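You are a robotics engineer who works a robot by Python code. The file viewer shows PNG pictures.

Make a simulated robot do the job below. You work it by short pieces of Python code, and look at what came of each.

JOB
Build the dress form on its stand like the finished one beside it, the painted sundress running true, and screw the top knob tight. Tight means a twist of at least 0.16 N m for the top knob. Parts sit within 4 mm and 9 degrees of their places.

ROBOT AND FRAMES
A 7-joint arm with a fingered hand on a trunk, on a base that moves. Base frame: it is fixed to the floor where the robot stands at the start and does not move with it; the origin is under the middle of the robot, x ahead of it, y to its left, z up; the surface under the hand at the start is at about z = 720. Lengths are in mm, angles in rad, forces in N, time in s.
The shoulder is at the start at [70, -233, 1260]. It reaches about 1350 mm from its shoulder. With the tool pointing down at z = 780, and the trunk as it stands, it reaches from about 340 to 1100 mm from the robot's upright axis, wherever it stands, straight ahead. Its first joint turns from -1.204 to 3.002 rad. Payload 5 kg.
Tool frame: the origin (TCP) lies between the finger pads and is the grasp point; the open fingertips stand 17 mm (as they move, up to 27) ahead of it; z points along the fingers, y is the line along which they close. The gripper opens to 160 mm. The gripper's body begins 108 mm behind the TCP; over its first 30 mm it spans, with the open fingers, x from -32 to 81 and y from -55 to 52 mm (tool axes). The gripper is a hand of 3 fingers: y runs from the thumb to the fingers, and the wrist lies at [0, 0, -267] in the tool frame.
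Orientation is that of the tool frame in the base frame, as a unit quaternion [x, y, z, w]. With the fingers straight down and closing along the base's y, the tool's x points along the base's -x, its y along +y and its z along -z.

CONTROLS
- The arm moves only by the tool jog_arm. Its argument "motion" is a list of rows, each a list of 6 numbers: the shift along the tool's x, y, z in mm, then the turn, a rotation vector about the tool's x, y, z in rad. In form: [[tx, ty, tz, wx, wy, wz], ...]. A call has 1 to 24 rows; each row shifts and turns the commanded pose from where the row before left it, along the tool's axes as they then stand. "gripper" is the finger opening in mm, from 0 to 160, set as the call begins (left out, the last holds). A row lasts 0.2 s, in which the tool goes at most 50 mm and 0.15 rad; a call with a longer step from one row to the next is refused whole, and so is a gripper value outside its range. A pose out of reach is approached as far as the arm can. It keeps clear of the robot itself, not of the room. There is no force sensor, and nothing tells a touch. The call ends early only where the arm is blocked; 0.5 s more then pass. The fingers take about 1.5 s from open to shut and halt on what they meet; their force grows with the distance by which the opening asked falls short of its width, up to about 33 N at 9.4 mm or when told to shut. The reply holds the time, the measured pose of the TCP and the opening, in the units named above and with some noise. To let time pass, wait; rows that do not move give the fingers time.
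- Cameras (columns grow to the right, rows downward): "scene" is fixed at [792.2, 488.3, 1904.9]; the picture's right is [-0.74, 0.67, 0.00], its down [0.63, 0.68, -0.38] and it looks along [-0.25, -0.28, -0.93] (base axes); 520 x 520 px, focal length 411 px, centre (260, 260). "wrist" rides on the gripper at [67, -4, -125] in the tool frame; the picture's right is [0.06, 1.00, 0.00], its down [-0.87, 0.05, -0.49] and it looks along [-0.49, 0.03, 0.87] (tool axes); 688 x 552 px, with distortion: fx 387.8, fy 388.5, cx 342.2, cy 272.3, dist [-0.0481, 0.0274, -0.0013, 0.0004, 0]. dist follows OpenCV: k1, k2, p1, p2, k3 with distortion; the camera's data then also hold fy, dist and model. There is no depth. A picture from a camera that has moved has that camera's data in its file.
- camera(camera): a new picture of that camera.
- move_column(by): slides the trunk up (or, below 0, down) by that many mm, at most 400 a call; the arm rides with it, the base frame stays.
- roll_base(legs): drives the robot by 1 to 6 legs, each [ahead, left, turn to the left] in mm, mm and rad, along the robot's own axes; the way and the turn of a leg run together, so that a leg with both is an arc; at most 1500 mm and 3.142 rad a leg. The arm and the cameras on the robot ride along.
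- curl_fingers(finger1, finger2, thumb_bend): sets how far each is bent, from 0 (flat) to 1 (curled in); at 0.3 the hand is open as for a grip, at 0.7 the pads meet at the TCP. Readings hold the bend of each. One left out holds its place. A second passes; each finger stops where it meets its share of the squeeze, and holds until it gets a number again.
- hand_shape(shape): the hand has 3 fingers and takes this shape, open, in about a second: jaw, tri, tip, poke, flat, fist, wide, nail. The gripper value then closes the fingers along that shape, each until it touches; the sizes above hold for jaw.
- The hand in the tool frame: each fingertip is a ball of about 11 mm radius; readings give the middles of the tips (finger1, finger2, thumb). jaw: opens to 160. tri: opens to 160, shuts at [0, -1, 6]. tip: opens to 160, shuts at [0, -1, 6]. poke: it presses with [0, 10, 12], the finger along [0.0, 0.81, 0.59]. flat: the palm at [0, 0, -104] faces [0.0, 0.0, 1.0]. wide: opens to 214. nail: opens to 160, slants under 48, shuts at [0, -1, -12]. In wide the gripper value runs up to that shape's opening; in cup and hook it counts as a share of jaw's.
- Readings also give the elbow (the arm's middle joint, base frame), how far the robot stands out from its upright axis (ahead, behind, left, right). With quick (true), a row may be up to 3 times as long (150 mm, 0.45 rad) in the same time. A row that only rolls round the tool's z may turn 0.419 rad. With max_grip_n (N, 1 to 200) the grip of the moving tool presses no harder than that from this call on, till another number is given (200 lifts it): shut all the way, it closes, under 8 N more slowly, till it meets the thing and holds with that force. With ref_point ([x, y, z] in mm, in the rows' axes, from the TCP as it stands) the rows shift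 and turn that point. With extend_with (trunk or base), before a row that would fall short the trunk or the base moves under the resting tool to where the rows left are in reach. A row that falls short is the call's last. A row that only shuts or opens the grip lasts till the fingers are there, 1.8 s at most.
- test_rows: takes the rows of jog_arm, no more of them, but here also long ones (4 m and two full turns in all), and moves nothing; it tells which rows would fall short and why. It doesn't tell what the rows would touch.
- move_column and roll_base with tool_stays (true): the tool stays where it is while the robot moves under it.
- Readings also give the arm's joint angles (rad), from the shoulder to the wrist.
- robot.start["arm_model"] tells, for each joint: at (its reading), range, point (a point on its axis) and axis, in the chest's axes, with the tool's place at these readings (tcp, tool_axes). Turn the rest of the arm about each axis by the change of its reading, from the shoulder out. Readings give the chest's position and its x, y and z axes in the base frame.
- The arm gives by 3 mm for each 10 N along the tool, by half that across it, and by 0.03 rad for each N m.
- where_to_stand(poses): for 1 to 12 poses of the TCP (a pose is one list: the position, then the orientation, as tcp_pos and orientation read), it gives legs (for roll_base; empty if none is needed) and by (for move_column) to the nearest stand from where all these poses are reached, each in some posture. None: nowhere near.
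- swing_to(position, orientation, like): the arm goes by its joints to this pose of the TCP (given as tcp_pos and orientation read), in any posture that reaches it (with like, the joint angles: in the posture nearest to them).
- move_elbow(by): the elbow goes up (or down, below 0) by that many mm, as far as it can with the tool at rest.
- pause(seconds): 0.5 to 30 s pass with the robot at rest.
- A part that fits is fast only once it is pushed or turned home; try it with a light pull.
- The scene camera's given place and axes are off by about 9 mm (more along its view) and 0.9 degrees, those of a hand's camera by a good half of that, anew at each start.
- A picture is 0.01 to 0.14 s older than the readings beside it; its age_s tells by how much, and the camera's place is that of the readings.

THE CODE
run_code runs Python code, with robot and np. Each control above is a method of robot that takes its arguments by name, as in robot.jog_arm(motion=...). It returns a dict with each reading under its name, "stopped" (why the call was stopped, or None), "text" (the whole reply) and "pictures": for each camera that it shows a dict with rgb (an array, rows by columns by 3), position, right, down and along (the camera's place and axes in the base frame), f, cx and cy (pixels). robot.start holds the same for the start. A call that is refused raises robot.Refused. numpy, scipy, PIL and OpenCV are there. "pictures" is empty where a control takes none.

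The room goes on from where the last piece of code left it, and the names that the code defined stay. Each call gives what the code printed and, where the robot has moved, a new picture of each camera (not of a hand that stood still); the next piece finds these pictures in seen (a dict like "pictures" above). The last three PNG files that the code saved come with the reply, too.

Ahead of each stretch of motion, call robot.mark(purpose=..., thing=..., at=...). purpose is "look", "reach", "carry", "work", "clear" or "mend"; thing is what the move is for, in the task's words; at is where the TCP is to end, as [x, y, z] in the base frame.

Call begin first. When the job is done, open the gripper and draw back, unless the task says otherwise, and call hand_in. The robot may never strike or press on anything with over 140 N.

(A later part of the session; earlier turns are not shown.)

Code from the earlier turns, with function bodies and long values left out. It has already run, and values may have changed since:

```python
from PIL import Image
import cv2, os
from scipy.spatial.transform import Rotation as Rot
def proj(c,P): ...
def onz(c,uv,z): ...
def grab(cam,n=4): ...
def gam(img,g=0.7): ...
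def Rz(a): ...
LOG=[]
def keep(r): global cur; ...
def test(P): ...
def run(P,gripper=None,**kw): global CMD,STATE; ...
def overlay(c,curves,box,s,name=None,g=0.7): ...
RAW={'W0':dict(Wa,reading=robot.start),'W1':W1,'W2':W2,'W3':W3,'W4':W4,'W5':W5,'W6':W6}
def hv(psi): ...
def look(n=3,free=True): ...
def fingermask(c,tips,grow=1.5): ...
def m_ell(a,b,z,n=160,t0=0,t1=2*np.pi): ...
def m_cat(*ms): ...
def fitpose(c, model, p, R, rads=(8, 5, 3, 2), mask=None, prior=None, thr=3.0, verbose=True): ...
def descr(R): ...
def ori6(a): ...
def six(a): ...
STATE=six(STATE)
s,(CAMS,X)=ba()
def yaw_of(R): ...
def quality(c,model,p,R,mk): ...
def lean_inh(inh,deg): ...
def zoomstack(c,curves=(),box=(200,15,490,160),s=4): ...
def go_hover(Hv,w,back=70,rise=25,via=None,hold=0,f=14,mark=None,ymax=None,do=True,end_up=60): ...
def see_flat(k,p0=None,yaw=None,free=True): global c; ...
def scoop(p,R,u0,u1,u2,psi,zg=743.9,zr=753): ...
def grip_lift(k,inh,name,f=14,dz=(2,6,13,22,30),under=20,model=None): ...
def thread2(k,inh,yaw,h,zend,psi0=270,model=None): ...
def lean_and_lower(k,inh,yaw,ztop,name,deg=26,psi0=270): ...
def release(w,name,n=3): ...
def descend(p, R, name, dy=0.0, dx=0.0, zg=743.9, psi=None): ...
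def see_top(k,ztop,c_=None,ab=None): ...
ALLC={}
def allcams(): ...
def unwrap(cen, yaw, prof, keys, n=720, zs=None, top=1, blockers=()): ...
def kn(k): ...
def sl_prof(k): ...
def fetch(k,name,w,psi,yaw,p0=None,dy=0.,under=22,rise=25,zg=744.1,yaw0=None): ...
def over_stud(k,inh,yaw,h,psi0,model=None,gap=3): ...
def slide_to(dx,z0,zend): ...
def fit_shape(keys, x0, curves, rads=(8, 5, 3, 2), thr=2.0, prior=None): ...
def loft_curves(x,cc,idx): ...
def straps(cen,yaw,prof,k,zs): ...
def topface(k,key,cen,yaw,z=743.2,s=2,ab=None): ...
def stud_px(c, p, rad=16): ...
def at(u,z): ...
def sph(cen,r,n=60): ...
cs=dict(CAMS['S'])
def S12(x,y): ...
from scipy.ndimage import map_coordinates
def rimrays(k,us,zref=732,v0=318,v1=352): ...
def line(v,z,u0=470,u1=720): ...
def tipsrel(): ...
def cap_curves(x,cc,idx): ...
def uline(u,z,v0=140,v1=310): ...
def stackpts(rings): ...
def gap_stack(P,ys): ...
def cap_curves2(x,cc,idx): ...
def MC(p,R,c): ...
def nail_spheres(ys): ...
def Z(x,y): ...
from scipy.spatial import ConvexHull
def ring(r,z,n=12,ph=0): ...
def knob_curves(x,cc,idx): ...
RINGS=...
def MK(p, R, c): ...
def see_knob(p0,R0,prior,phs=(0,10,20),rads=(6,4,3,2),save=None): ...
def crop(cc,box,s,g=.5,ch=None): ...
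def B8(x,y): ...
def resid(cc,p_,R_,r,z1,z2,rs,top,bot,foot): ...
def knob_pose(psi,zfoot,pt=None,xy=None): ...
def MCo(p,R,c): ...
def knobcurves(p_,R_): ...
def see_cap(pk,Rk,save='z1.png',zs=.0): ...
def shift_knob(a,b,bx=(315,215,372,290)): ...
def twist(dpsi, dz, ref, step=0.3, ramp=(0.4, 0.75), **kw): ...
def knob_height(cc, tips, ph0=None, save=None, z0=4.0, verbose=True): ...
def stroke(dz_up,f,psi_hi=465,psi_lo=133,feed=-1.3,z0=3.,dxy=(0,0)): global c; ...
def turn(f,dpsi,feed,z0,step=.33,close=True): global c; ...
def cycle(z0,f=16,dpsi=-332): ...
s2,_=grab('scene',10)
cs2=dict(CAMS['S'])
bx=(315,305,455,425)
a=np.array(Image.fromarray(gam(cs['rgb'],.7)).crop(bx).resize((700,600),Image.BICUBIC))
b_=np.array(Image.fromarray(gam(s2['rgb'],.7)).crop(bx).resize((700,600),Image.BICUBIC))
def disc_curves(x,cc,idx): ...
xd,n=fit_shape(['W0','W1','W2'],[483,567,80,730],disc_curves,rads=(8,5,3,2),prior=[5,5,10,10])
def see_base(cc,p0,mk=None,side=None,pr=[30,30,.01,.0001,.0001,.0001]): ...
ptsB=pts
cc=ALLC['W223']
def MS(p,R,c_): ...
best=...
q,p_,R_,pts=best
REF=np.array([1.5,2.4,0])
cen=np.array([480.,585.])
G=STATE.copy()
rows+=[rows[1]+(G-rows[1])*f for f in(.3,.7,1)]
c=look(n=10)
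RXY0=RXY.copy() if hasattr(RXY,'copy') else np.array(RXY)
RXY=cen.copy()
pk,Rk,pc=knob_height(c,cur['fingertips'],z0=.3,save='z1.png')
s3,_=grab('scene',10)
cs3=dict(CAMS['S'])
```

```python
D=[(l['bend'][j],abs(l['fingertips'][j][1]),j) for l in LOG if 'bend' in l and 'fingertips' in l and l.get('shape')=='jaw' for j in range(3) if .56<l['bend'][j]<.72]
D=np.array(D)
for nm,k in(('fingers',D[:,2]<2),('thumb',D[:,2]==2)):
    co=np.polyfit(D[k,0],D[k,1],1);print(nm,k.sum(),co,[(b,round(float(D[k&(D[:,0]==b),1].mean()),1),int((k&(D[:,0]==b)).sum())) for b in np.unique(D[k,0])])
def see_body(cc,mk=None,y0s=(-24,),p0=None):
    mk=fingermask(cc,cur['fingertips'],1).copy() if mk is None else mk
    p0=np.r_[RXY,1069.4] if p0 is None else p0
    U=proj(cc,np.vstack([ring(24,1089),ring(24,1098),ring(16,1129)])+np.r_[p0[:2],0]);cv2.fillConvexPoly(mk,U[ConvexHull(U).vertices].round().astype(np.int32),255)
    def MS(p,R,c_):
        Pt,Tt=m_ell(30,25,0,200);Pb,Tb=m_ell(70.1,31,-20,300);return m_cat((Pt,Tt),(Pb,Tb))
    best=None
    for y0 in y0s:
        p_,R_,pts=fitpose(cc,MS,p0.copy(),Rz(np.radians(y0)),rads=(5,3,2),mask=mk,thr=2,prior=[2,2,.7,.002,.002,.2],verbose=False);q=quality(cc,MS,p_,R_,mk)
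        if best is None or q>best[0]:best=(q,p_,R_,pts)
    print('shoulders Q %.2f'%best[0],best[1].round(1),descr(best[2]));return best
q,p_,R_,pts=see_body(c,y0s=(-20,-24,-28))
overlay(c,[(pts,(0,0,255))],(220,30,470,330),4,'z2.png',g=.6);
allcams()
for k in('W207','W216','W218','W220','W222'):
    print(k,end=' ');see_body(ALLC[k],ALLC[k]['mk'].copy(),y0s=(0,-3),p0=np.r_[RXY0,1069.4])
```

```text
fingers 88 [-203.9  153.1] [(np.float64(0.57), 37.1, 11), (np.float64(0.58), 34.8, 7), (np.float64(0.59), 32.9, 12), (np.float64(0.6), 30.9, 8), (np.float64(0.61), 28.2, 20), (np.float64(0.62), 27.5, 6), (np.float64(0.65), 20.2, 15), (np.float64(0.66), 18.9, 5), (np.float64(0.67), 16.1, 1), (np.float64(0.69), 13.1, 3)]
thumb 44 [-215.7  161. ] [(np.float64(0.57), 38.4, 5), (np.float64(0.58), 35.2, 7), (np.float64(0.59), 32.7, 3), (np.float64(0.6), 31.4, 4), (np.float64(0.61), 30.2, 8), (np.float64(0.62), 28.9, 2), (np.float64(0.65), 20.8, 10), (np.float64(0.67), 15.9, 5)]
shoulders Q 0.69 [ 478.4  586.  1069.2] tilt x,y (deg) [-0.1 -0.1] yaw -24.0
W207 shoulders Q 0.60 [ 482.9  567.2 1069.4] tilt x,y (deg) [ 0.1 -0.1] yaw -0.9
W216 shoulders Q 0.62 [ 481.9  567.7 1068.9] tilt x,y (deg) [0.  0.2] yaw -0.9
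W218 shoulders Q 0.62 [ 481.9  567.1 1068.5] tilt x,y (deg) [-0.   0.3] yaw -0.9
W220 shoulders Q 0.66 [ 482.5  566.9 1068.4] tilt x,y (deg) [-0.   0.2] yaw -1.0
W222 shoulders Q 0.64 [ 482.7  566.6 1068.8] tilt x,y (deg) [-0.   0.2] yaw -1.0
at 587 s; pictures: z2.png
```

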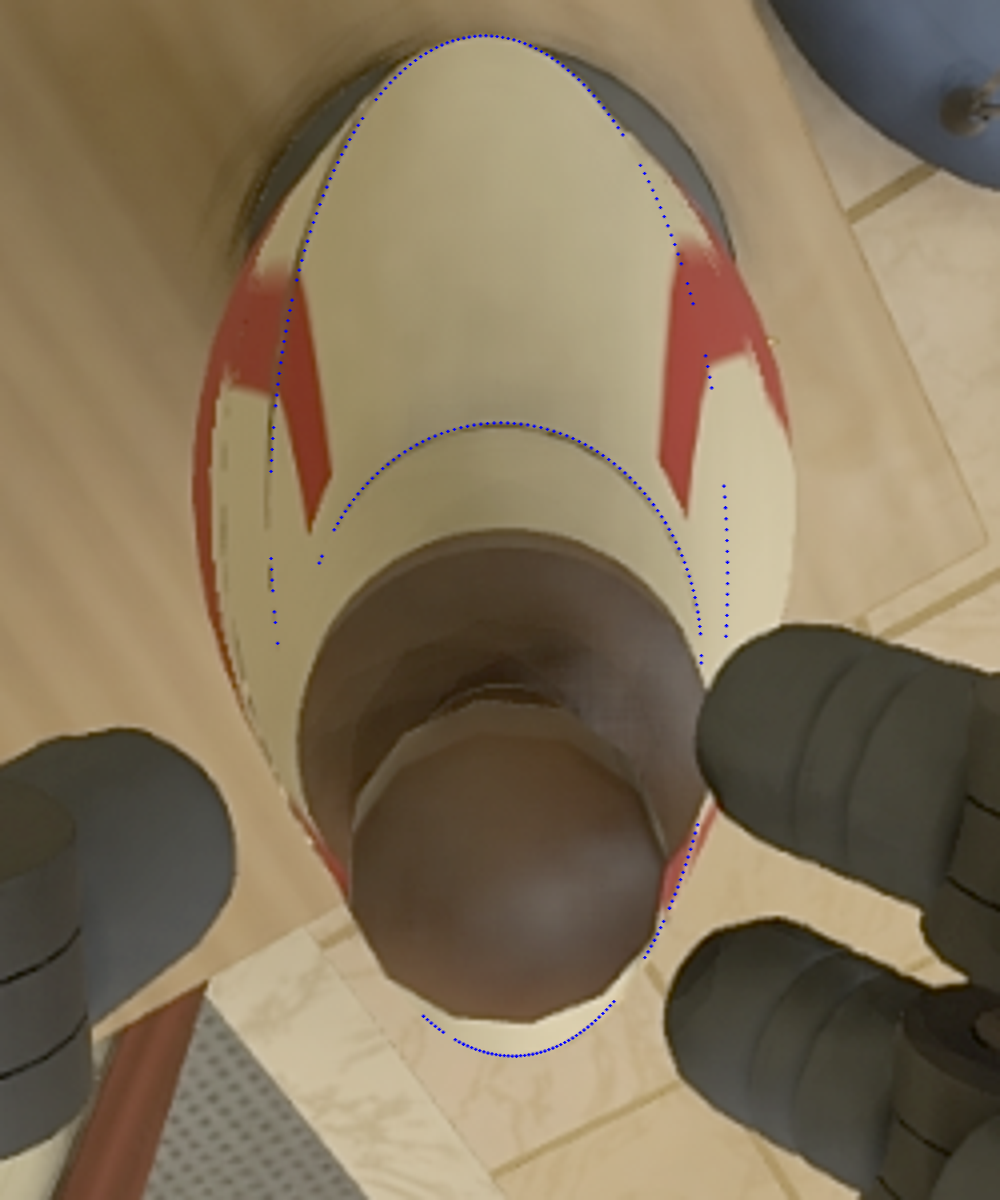

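```python
REF=np.array([1.0,2.7,0])
tp,tR=c['tool'];bc=tR.T@(pk+[0,0,23.2]-tp)
cen=STATE[:3]+ori6(STATE)@np.r_[bc[:2],0]
P=twist(345-STATE[3],-.3,np.r_[bc[:2],0],step=.38,ramp=(.4,.75))
dl=cen-(P[-1,:3]+ori6(P[-1])@REF);P[:,:2]+=np.outer(np.linspace(.2,1,len(P)),dl[:2])
assert 'every row' in test(P)['text']
robot.mark(purpose='reach',thing='top knob',at=P[-1,:3].tolist());run(P,gripper=34,max_grip_n=22)
c=look(n=10);pk,Rk,pc=knob_height(c,cur['fingertips'],z0=.3,save='z1.png');see_body(c);
```

```text
t 588.7 pos [ 479.3  589.2 1130.4] err [-0.5  0.1 -1.4] rot err mrad [-3.7  2.5  1.2] w 34.2 q [2.145, 0.347, -1.95, 2.332, -1.086, 0.278, -0.784] elbow [560.5, 211.8, 1670.4]
W225 pose err [-0.4 -0.2 -0.7] [-3.3  2.9  1.5] tips [[15.3, 26.8, 5.7], [-15.2, 27.0, 5.8], [0.4, -29.1, 3.5]]
W225 score 58 of 73 cap [ 479.   586.1 1101.7] foot over cap 1.25 phase 13.3 rel hand 28.2 band in tool [0.7 2.6 4.9]
shoulders Q 0.62 [ 479.6  586.3 1068.6] tilt x,y (deg) [0.2 0.3] yaw -22.9
at 589 s; pictures: scene, wrist, z1.png
```

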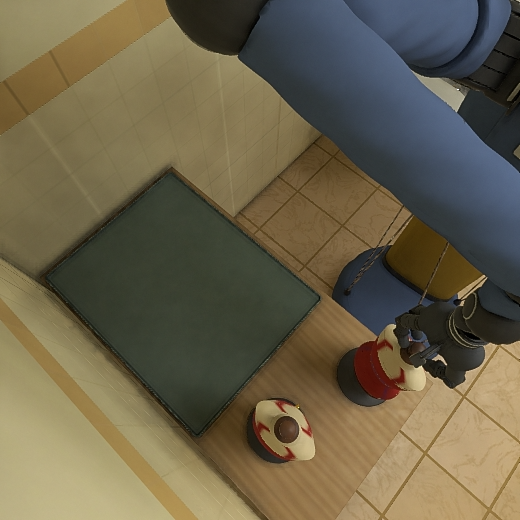

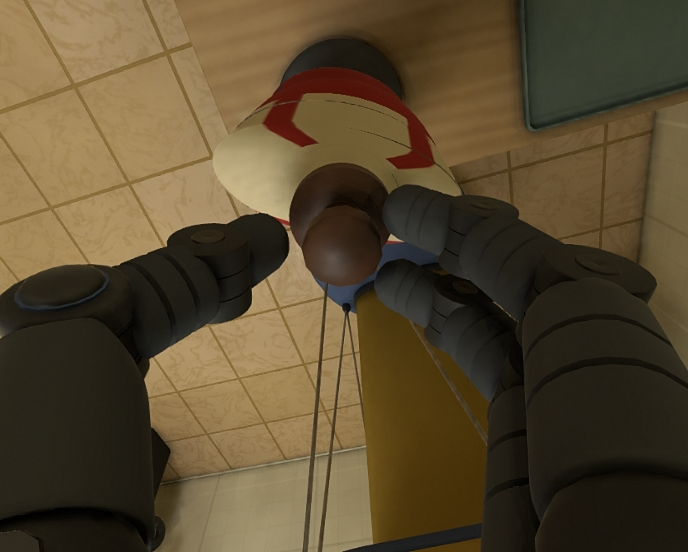

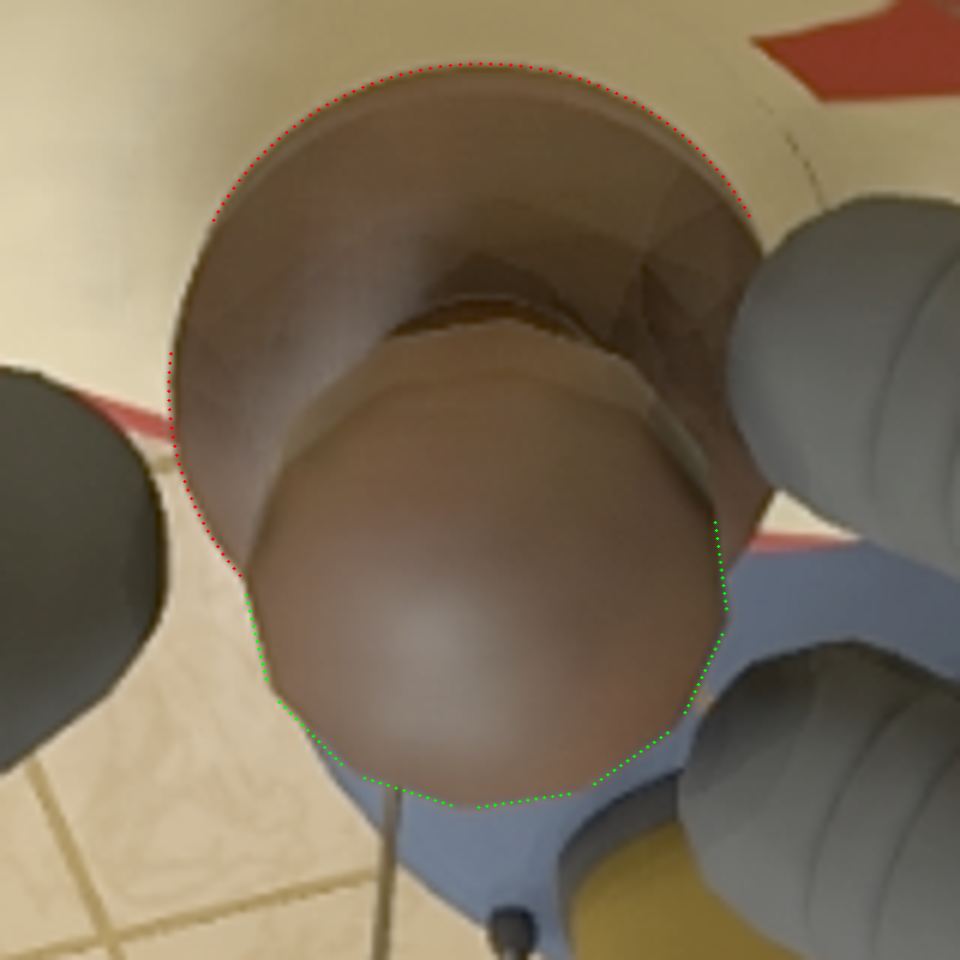

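```python
def bgrot(a,b):
    # turn of the camera about the vertical between two pictures, from the readings
    return np.degrees(Rot.from_matrix(b['tool'][1]@a['tool'][1].T).as_rotvec()[2])
def check(z0=.5):
    global c,pk,Rk,pc
    c=look(n=8,free=False);pk,Rk,pc=knob_height(c,cur['fingertips'],z0=z0,save='z1.png');b=see_body(c,y0s=(YB,))
    print('   bend',cur['bend'],'J7',cur['joint angles'][6],'J7+psi %.4f'%(cur['joint angles'][6]+np.radians(STATE[3])));return b
YB=-23.5
robot.mark(purpose='work',thing='top knob',at=STATE[:3].tolist())
r=keep(robot.curl_fingers(finger1=.667,finger2=.669,thumb_bend=.661));print(r['width'],r['fingertips'],r['bend'])
check();
def step(dpsi,st=.13,feed=None):
    P=twist(dpsi,dpsi/360 if feed is None else feed,REF,step=st,ramp=(.3,.6,.85));assert 'every row' in test(P)['text']
    robot.mark(purpose='work',thing='top knob',at=P[-1,:3].tolist());run(P);return check()
if np.linalg.norm(pc[:2]-[479,586.1])<2.2: step(-45)
```

```text
28.9 [[15.0, 20.4, 6.6], [-14.9, 18.9, 6.3], [0.0, -21.2, 5.1]] [0.65, 0.65, 0.66]
W226 pose err [-0.1 -0.4 -0.6] [-3.7  2.9 -2.8] tips [[15.0, 20.4, 6.6], [-14.9, 18.9, 6.3], [0.0, -21.2, 5.1]]
W226 score 20 of 38 cap [ 479.   586.1 1101.6] foot over cap 1.18 phase 11.1 rel hand 26.2 band in tool [0.3 2.3 5.2]
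shoulders Q 0.55 [ 479.6  586.1 1069.1] tilt x,y (deg) [0.2 0.3] yaw -23.1
   bend [0.65, 0.65, 0.66] J7 -0.78 J7+psi 5.2414
t 592.2 pos [ 482.9  590.5 1130.4] err [ 1.   2.1 -1.2] rot err mrad [1.  1.7 2.7] w 31.1 q [2.124, 0.356, -1.927, 2.327, -1.112, 0.276, -0.005] elbow [568.3, 210.5, 1665.0]
W227 pose err [ 0.3  1.9 -1.2] [-0.   2.3  1.8] tips [[14.6, 23.2, 6.8], [-15.1, 22.4, 5.3], [-0.1, -19.6, 4.8]]
W227 score 22 of 41 cap [ 479.1  587.4 1101.1] foot over cap 0.54 phase 14.3 rel hand 14.2 band in tool [1.  3.8 5.6]
shoulders Q 0.56 [ 479.5  586.8 1070.2] tilt x,y (deg) [ 0.  -0.1] yaw -23.9
   bend [0.63, 0.65, 0.65] J7 -0.005 J7+psi 5.2310
at 592 s; pictures: scene, wrist, z1.png
```

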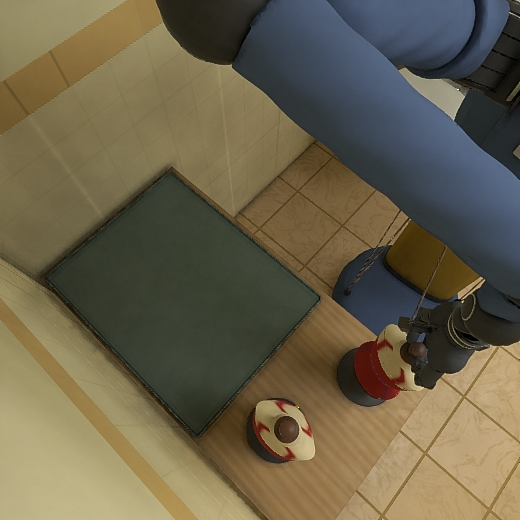

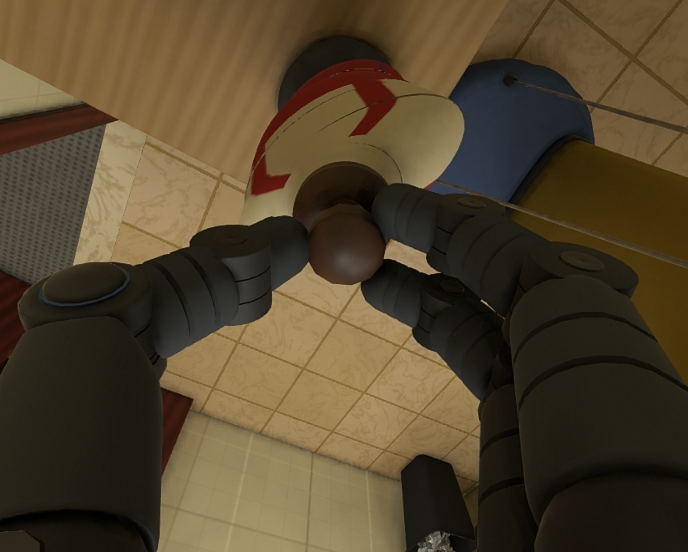

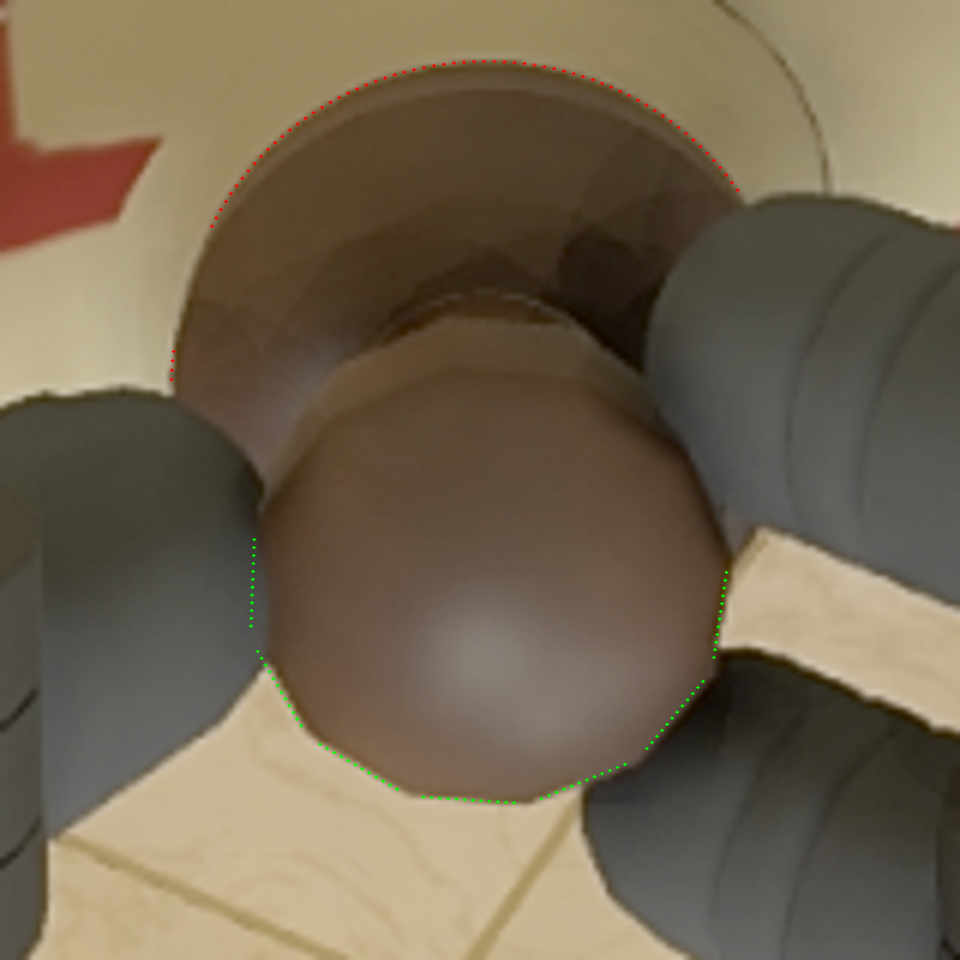

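```python
allcams()
def topmap(k,rxy):
    global RXY
    cc=ALLC[k];old=RXY;RXY=rxy
    p_,R_,pc_=knob_height(cc,RAW[k]['reading']['fingertips'],z0={'W216':3.8,'W218':3,'W220':2,'W222':1}.get(k,.6),verbose=False);RXY=old
    g=np.linspace(-14,14,141);X_,Y_=np.meshgrid(g,-g);r=np.hypot(X_,Y_);Z_=np.interp(r,[0,7,14.6],[34,32.8,27.5])
    uv=proj(cc,np.c_[X_.ravel(),Y_.ravel(),Z_.ravel()]+p_);im=cc['rgb'].astype(float)
    col=np.stack([map_coordinates(im[...,j],[uv[:,1],uv[:,0]],order=1) for j in range(3)],1).reshape(141,141,3)
    return col,r<13.3,yaw_of(R_)%30
ks=['W216','W218','W220','W222','W224','W225','W226','W227'];TM={}
for k in ks: TM[k]=topmap(k,RXY0 if k<'W223' else np.array([479,586.]))
from scipy.ndimage import gaussian_filter
def feat(col,m):
    lin=(col/255)**2.2;f=np.log((lin[...,0]-lin[...,2])+1e-4)-np.log(np.abs(lin[...,1]-lin[...,2])+1e-4);return f
def hp(f,m,s1=3,s2=25):
    w=m.astype(float);return (gaussian_filter(f*w,s1)/(gaussian_filter(w,s1)+1e-6)-gaussian_filter(f*w,s2)/(gaussian_filter(w,s2)+1e-6))*w
r1=[];r2=[];r3=[]
for k in ks:
    col,m,ph=TM[k];r1.append(np.clip(col/col[m].max()*255,0,255));f=hp(np.log(col[...,0]/col[...,1]),m);r2.append(np.dstack([np.clip(128+f/f[m].std()*50,0,255)]*3));f=hp(feat(col,m),m);r3.append(np.dstack([np.clip(128+f/f[m].std()*50,0,255)]*3))
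Image.fromarray(np.vstack([np.hstack(r1),np.hstack(r2),np.hstack(r3)]).astype(np.uint8)).resize((1580,592),Image.BICUBIC).save('z1.png')
```

```text
code255:14: RuntimeWarning: invalid value encountered in log
  lin=(col/255)**2.2;f=np.log((lin[...,0]-lin[...,2])+1e-4)-np.log(np.abs(lin[...,1]-lin[...,2])+1e-4);return f
code255:20: RuntimeWarning: invalid value encountered in cast
  Image.fromarray(np.vstack([np.hstack(r1),np.hstack(r2),np.hstack(r3)]).astype(np.uint8)).resize((1580,592),Image.BICUBIC).save('z1.png')
at 592 s; pictures: z1.png
```

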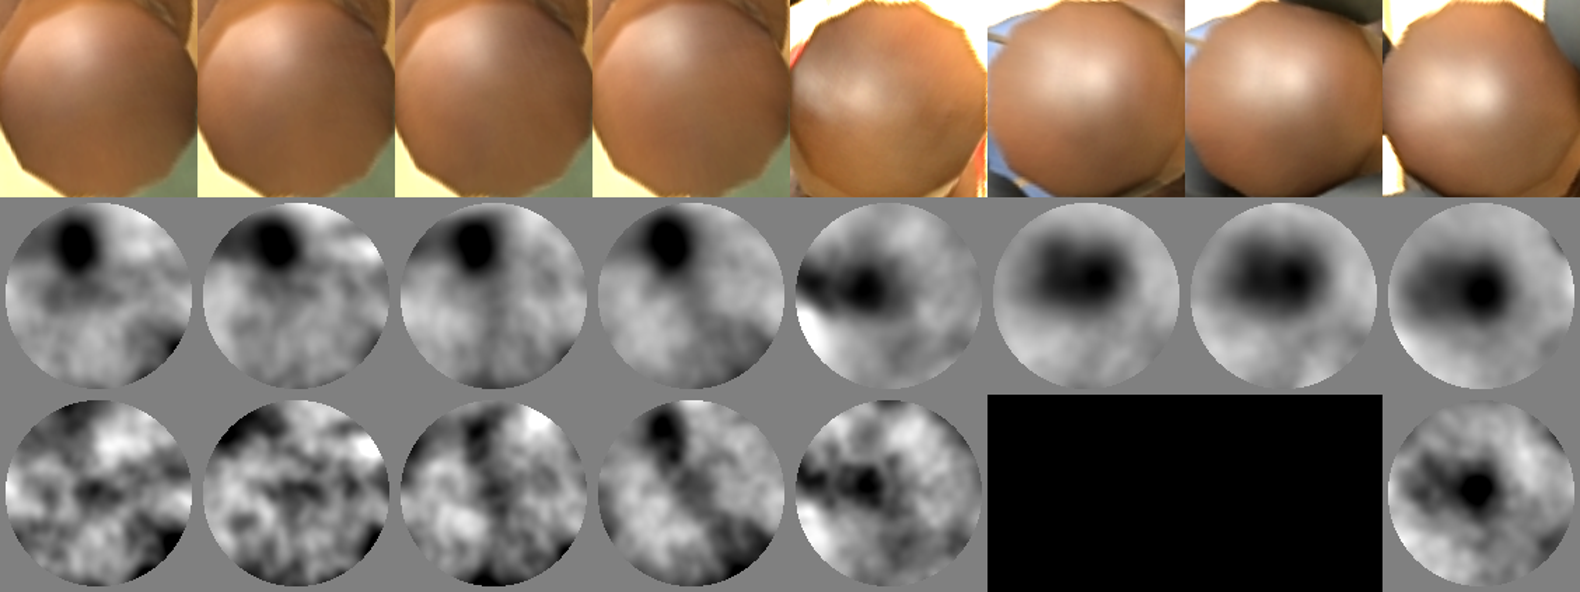

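```python
G=STATE+np.r_[ori6(STATE)@[0,.8,0],0,0,0]
robot.mark(purpose='work',thing='top knob',at=G[:3].tolist())
run(np.array([G]),max_grip_n=30)
r=keep(robot.curl_fingers(finger1=.669,finger2=.673,thumb_bend=.668));print(r['width'],r['fingertips'],r['bend'])
check()
for i in range(3):
    if np.linalg.norm(pc[:2]-[479,586.3])>2.8: break
    step(-12,st=.09)
```

```text
t 592.9 pos [ 479.5  590.  1130.2] err [-1.8  2.  -1.4] rot err mrad [-1.7  1.   4.4] w 33.2 q [2.124, 0.358, -1.927, 2.33, -1.112, 0.274, -0.005] elbow [565.4, 204.2, 1664.2]
30.6 [[14.9, 20.8, 6.8], [-14.7, 19.4, 5.4], [-0.1, -21.7, 4.7]] [0.65, 0.66, 0.65]
W228 pose err [-0.4  0.8 -2.6] [-1.7  1.4  4.1] tips [[14.9, 20.8, 6.8], [-14.7, 19.4, 5.4], [-0.1, -21.7, 4.7]]
W228 score 25 of 38 cap [ 479.4  586.6 1100.4] foot over cap 0.27 phase 13.4 rel hand 13.2 band in tool [1.1 2.  5.2]
shoulders Q 0.56 [ 479.7  586.1 1068.8] tilt x,y (deg) [ 0. -0.] yaw -23.7
   bend [0.65, 0.66, 0.65] J7 -0.005 J7+psi 5.2310
t 595.7 pos [ 479.7  589.6 1131.8] err [-2.   2.   0.2] rot err mrad [ 0.4 -2.8  2.4] w 29.8 q [2.115, 0.363, -1.915, 2.332, -1.126, 0.271, 0.202] elbow [568.1, 205.3, 1656.2]
W229 pose err [-1.7  1.3  0.2] [ 1.  -2.5  1.8] tips [[14.9, 19.8, 8.2], [-14.9, 16.8, 8.5], [-0.1, -22.3, 6.4]]
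W229 score 25 of 35 cap [ 478.7  587.3 1101.4] foot over cap 0.50 phase 13.1 rel hand 25.0 band in tool [1.  1.3 6.7]
shoulders Q 0.53 [ 479.1  586.5 1070.8] tilt x,y (deg) [-0.1  0. ] yaw -24.0
   bend [0.65, 0.66, 0.66] J7 0.202 J7+psi 5.2285
t 597.1 pos [ 480.7  588.9 1133.8] err [-1.3  1.8  2.2] rot err mrad [0.  0.  1.3] w 29.7 q [2.119, 0.361, -1.915, 2.33, -1.127, 0.278, 0.412] elbow [567.3, 204.0, 1658.5]
W230 pose err [-1.2  1.   1.5] [-1.4  0.5  2.1] tips [[14.9, 20.0, 8.6], [-14.6, 18.3, 9.6], [-0.1, -21.5, 8.0]]
W230 score 27 of 31 cap [ 479.   587.  1101.4] foot over cap 0.35 phase 13.7 rel hand 7.6 band in tool [0.6 1.4 8.1]
shoulders Q 0.63 [ 479.1  586.4 1070.1] tilt x,y (deg) [-0.2 -0.3] yaw -24.3
   bend [0.65, 0.66, 0.67] J7 0.412 J7+psi 5.2291
t 598.6 pos [ 480.3  586.8 1130.8] err [-1.9  0.3 -0.7] rot err mrad [-2.7  3.   4.3] w 30.5 q [2.107, 0.365, -1.904, 2.33, -1.14, 0.276, 0.62] elbow [569.6, 202.9, 1653.0]
W231 pose err [-1.3  1.  -0.4] [-2.9  3.3  4.3] tips [[14.6, 19.7, 6.9], [-15.0, 17.7, 7.3], [-0.6, -23.5, 6.6]]
W231 score 35 of 40 cap [ 479.   586.5 1101.4] foot over cap -0.05 phase 13.1 rel hand 18.9 band in tool [0.8 1.4 6.6]
shoulders Q 0.61 [ 479.   586.  1069.6] tilt x,y (deg) [-0.1  0.2] yaw -23.6
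   bend [0.65, 0.66, 0.66] J7 0.62 J7+psi 5.2277
at 599 s; pictures: scene, wrist, z1.png
```

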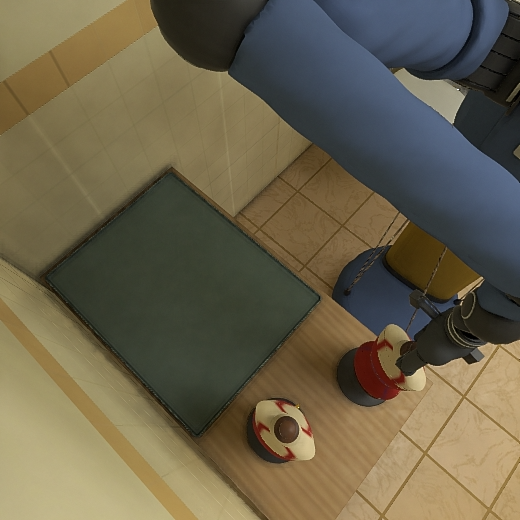

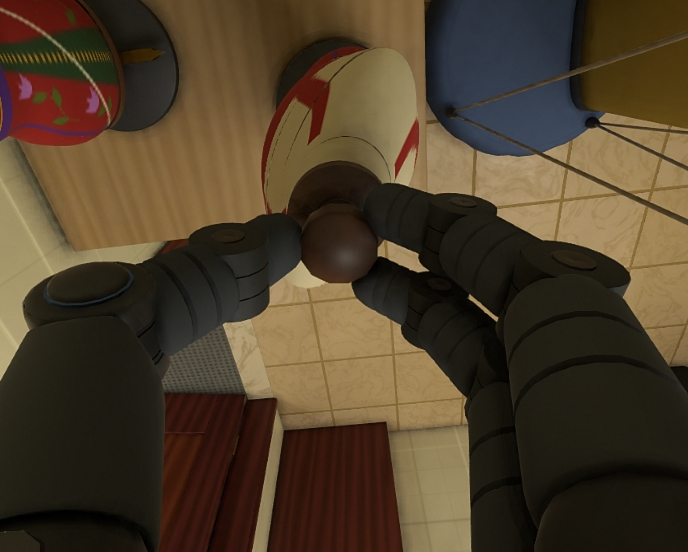

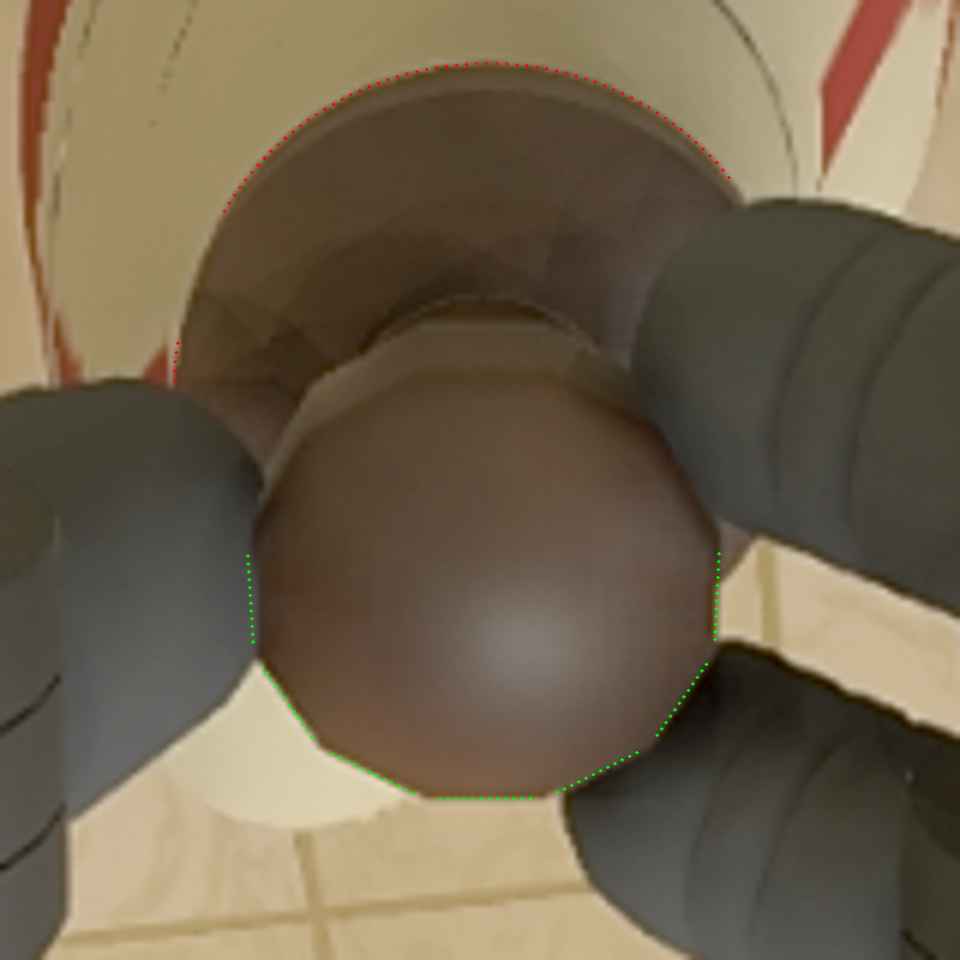

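```python
allcams()
def patchshift(a,b,bx):
    def g(cc):
        im=cc['rgb'].astype(np.float32).mean(2);return np.log(im+3)
    A_=g(a);B_=g(b);A_=A_-cv2.GaussianBlur(A_,(0,0),5);B_=B_-cv2.GaussianBlur(B_,(0,0),5)
    T_=A_[bx[1]:bx[3],bx[0]:bx[2]];m=16;S_=B_[bx[1]-m:bx[3]+m,bx[0]-m:bx[2]+m];r=cv2.matchTemplate(S_,T_,cv2.TM_CCOEFF_NORMED);j,i=np.unravel_index(r.argmax(),r.shape)
    f=lambda l,c_,r_:.5*(l-r_)/(l-2*c_+r_)
    return np.array([i-m+f(*r[j,i-1:i+2]),j-m+f(*r[j-1:j+2,i])]).round(2),round(float(r.max()),2)
ks=['W211','W214','W215','W217','W219','W221','W226','W227','W228','W229','W230','W231'];ims=[]
for k in ks:
    cc=ALLC[k];im=np.clip(cc['rgb'][175:325,235:435].astype(float)/110,0,1)**.7*255;im=cv2.resize(im.astype(np.uint8),(400,300),interpolation=cv2.INTER_CUBIC);cv2.putText(im,k,(5,20),0,.6,(255,255,0),1);ims.append(im)
    print(k,RAW[k]['reading']['fingertips'])
Image.fromarray(np.vstack([np.hstack(ims[i:i+4]) for i in(0,4,8)])).save('z1.png')
```

```text
W211 [[15.3, 19.8, 6.7], [-14.8, 20.7, 5.6], [0.0, -20.6, 5.3]]
W214 [[14.8, 19.7, 7.2], [-15.4, 19.8, 6.0], [0.0, -20.6, 5.3]]
W215 [[14.8, 19.3, 5.6], [-15.4, 19.8, 6.0], [0.0, -20.6, 5.3]]
W217 [[14.9, 19.1, 5.5], [-15.1, 20.0, 5.3], [0.1, -21.2, 3.7]]
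W219 [[15.2, 19.1, 6.6], [-14.8, 20.1, 6.5], [-0.2, -21.3, 3.9]]
W221 [[14.5, 17.4, 4.9], [-15.1, 21.3, 5.8], [0.2, -21.2, 3.8]]
W226 [[15.0, 20.4, 6.6], [-14.9, 18.9, 6.3], [0.0, -21.2, 5.1]]
W227 [[14.6, 23.2, 6.8], [-15.1, 22.4, 5.3], [-0.1, -19.6, 4.8]]
W228 [[14.9, 20.8, 6.8], [-14.7, 19.4, 5.4], [-0.1, -21.7, 4.7]]
W229 [[14.9, 19.8, 8.2], [-14.9, 16.8, 8.5], [-0.1, -22.3, 6.4]]
W230 [[14.9, 20.0, 8.6], [-14.6, 18.3, 9.6], [-0.1, -21.5, 8.0]]
W231 [[14.6, 19.7, 6.9], [-15.0, 17.7, 7.3], [-0.6, -23.5, 6.6]]
at 599 s; pictures: z1.png
```

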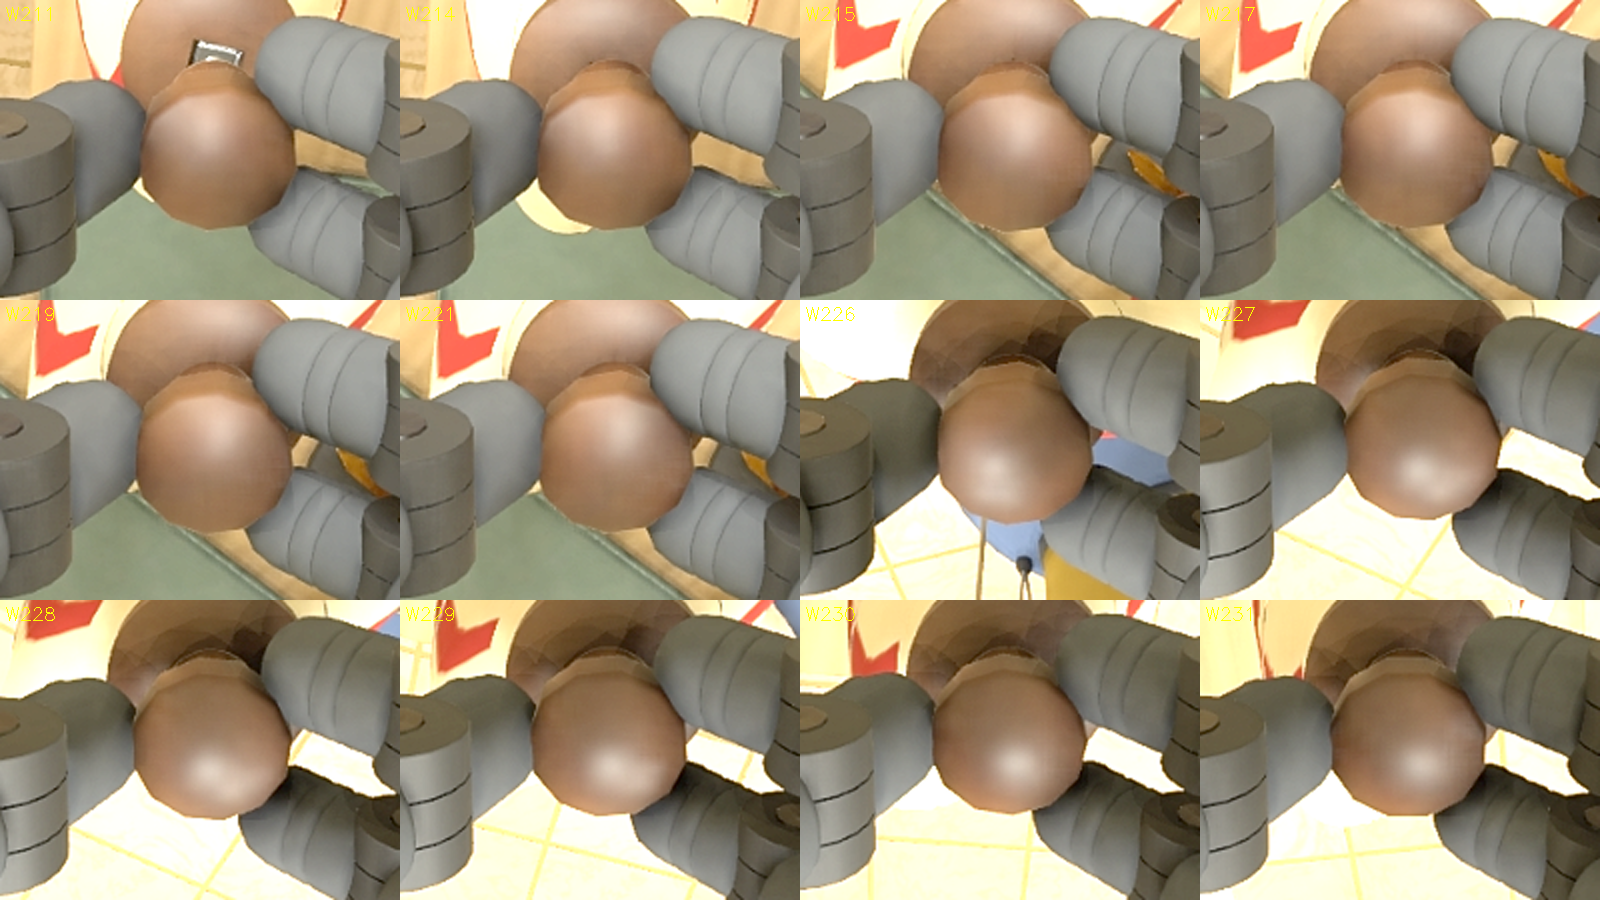

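```python
allcams()
def pointer_dir(k,cen):
    cc=ALLC[k];im=cc['rgb'].astype(float);r,g,b=im[...,0],im[...,1],im[...,2]
    m=(b<.33*r)&(g>.55*r)&(r>35)&(cc['mk']==0);ys,xs=np.nonzero(m)
    if len(xs)==0:return
    W_=onz(cc,np.c_[xs,ys].astype(float),764.);d=W_[:,:2]-cen;rr=np.linalg.norm(d,axis=1);k_=(rr>30)&(rr<95)&(d[:,0]<0)
    if k_.sum()<4:return
    a=np.degrees(np.arctan2(d[k_,1],d[k_,0]))%360;o=rr[k_]>rr[k_].max()-14
    tR=cc['tool'][1];print(k,'psi %.0f'%(np.degrees(np.arctan2(tR[1,0],tR[0,0]))%360),'n',k_.sum(),'rmax %.0f'%rr[k_].max(),'dir %.1f'%(np.median(a[o])-180))
for k in ['W%d'%i for i in range(207,232)]:
    pointer_dir(k,np.array([482.5,566.9]) if k<'W223' else np.array([479,586.3]))
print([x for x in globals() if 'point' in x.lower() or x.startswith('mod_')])
```

```text
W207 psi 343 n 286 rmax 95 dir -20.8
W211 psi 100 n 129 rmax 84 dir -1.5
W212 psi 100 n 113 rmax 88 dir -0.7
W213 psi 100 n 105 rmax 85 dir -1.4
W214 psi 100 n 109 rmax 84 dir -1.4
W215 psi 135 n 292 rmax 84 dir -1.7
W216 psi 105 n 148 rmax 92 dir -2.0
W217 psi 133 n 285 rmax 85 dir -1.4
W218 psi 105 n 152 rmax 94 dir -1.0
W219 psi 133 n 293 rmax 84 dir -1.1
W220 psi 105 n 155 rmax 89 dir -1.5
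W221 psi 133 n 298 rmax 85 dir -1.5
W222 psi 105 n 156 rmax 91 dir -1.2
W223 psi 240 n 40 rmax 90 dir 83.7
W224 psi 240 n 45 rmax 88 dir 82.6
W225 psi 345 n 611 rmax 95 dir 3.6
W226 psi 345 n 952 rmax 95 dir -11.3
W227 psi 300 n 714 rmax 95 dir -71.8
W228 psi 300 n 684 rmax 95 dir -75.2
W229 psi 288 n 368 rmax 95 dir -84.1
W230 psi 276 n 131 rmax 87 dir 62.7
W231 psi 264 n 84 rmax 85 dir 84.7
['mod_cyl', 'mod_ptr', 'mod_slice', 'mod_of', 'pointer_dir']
at 599 s; pictures: none, as the robot has not moved
```

```python
ims=[]
for k,cen,yw in(('W211',[482.5,566.9],-1.3),('W223',[479.3,586.0],-24),('W224',[479,586.3],-24)):
    cc=ALLC[k];tip=np.array([np.r_[np.array(cen)+84*hv(180+yw+d)[:2],764.] for d in(-8,0,8)]);u=proj(cc,tip)[1].astype(int)
    ims.append(overlay(cc,[(tip,(0,255,255))],(u[0]-20,u[1]-20,u[0]+20,u[1]+20),13,g=.6))
Image.fromarray(np.hstack(ims)).save('z1.png')
```

```text
at 599 s; pictures: z1.png
```

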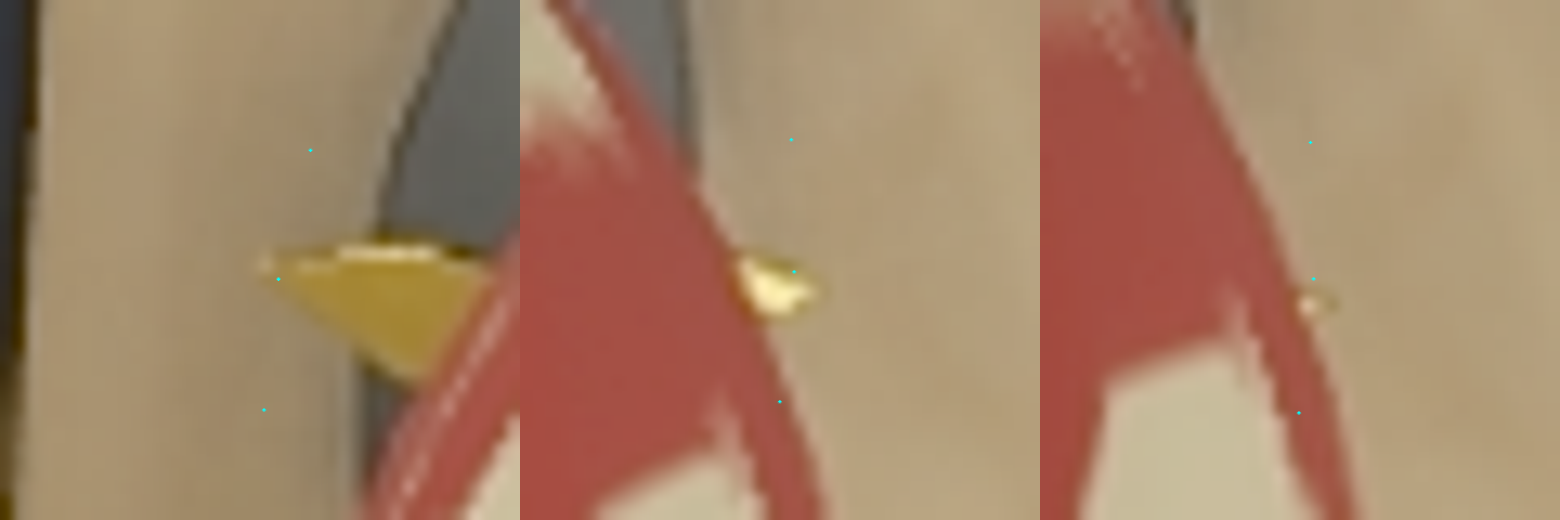

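```python
def scene_base():
    s_,_=grab('scene',8);q=dict(CAMS['S']);q['rgb']=s_['rgb'];q.pop('_f',None);return q
def status(p0):
    global c,pk,Rk,pc,RXY,YB
    c=look(n=8,free=False);tp,tR=c['tool'];RXY=(tp+tR@np.array([.8,1.8,0]))[:2]
    pk,Rk,pc=knob_height(c,cur['fingertips'],z0=.5,save='z1.png');b=see_body(c,y0s=(YB-3,YB,YB+3),p0=np.r_[pc[:2],1069.4+pc[2]-1101.4]);YB=yaw_of(b[2])
    pb=see_base(scene_base(),np.r_[p0,xd[3]])[0];print('base (scene) minus its first place',(pb[:2]-[483.6,566.5]).round(1),'knob phase minus form yaw %.1f'%((yaw_of(Rk)-YB)%30));return pb
REF=np.array([.8,1.6,0]);B0=np.array([479.,586.3]);B1=np.array([482.6,567.0]);dT=(B1-B0)/2
S0_=STATE.copy()
rowsB=[STATE+np.r_[dT*f,1.6*f,0,0,0] for f in(.12,.35,.65,.88,1.)]
_S=STATE.copy();STATE=rowsB[-1].copy();Pc=twist(11.5,0,REF,step=np.radians(2.4),ramp=(.4,.8));STATE=_S
P=np.vstack([rowsB,Pc]);assert 'every row' in test(P)['text'];print(len(P))
robot.mark(purpose='mend',thing='stand',at=P[-1,:3].tolist());run(P)
YB=-12.
pb=status([489,577])
```

```text
12
t 601.5 pos [ 481.7  579.1 1132.8] err [-2.1  1.9 -0.3] rot err mrad [ 7.   1.8 -2.6] w 26.0 q [2.115, 0.391, -1.915, 2.342, -1.129, 0.271, 0.414] elbow [565.7, 189.0, 1656.0]
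W232 pose err [-1.9  1.8 -0.8] [ 7.5  2.1 -3. ] tips [[15.1, 17.5, 7.0], [-15.3, 23.5, 8.1], [0.2, -21.9, 6.0]]
W232 score 21 of 29 cap [ 480.8  577.1 1101.5] foot over cap 2.75 phase 24.7 rel hand 19.3 band in tool [1.5 0.8 4.9]
shoulders Q 0.22 [ 482.3  576.5 1069. ] tilt x,y (deg) [-0.   0.1] yaw -16.7
fit n 119 med 0.10 inl 1.00 sd [0.2 0.2 0.  0.  0.  0. ]
base (scene) minus its first place [-4.4 19.1] knob phase minus form yaw 11.4
at 601 s; pictures: scene, wrist, z1.png
```

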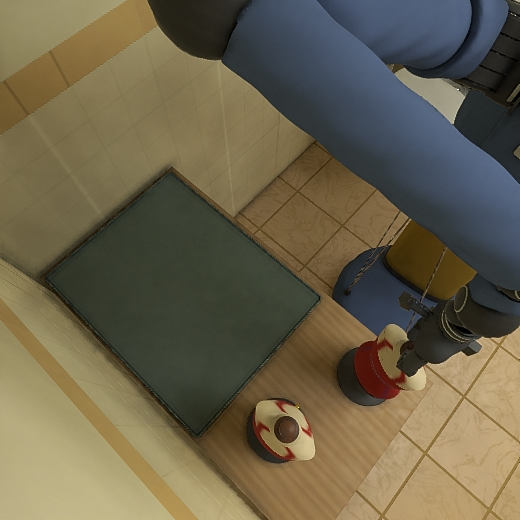

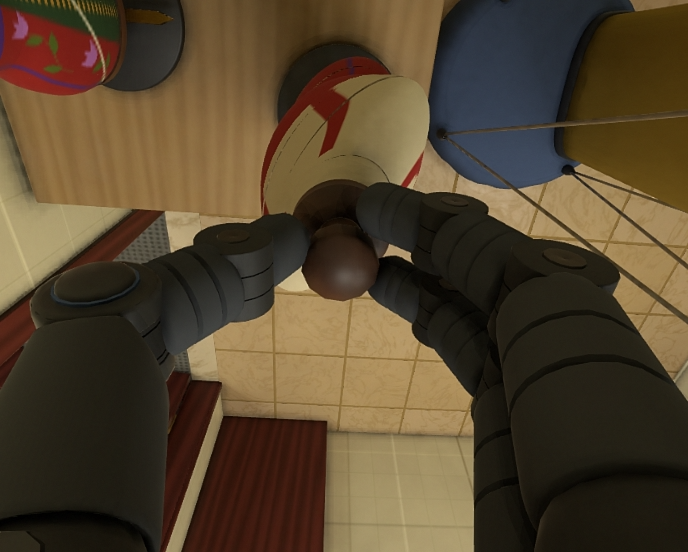

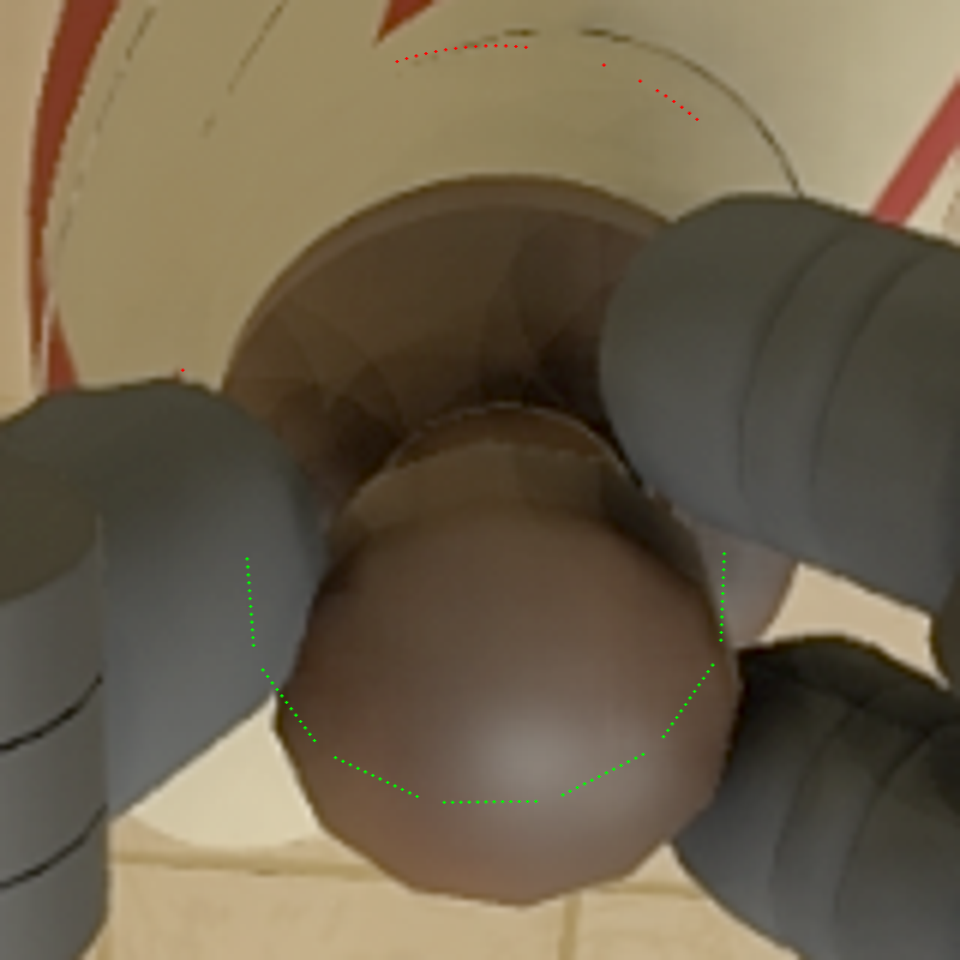

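```python
RXY=np.array([479.,585.5])
pk,Rk,pc=knob_height(c,cur['fingertips'],z0=.5,save='z1.png');b=see_body(c,y0s=(-27,-24,-21,-18));YB=yaw_of(b[2])
print(see_base(c,np.r_[479,586,xd[3]])[0])
```

```text
W232 score 38 of 54 cap [ 478.5  586.2 1101.4] foot over cap 0.26 phase 13.0 rel hand 7.6 band in tool [-7.8  2.4  7.6]
shoulders Q 0.68 [ 478.4  585.9 1069.2] tilt x,y (deg) [-0.  -0.2] yaw -23.2
fit n 53 med 0.16 inl 0.91 sd [0.2 0.1 0.  0.  0.  0. ]
[480.3 582.2 731.6]
at 601 s; pictures: z1.png
```

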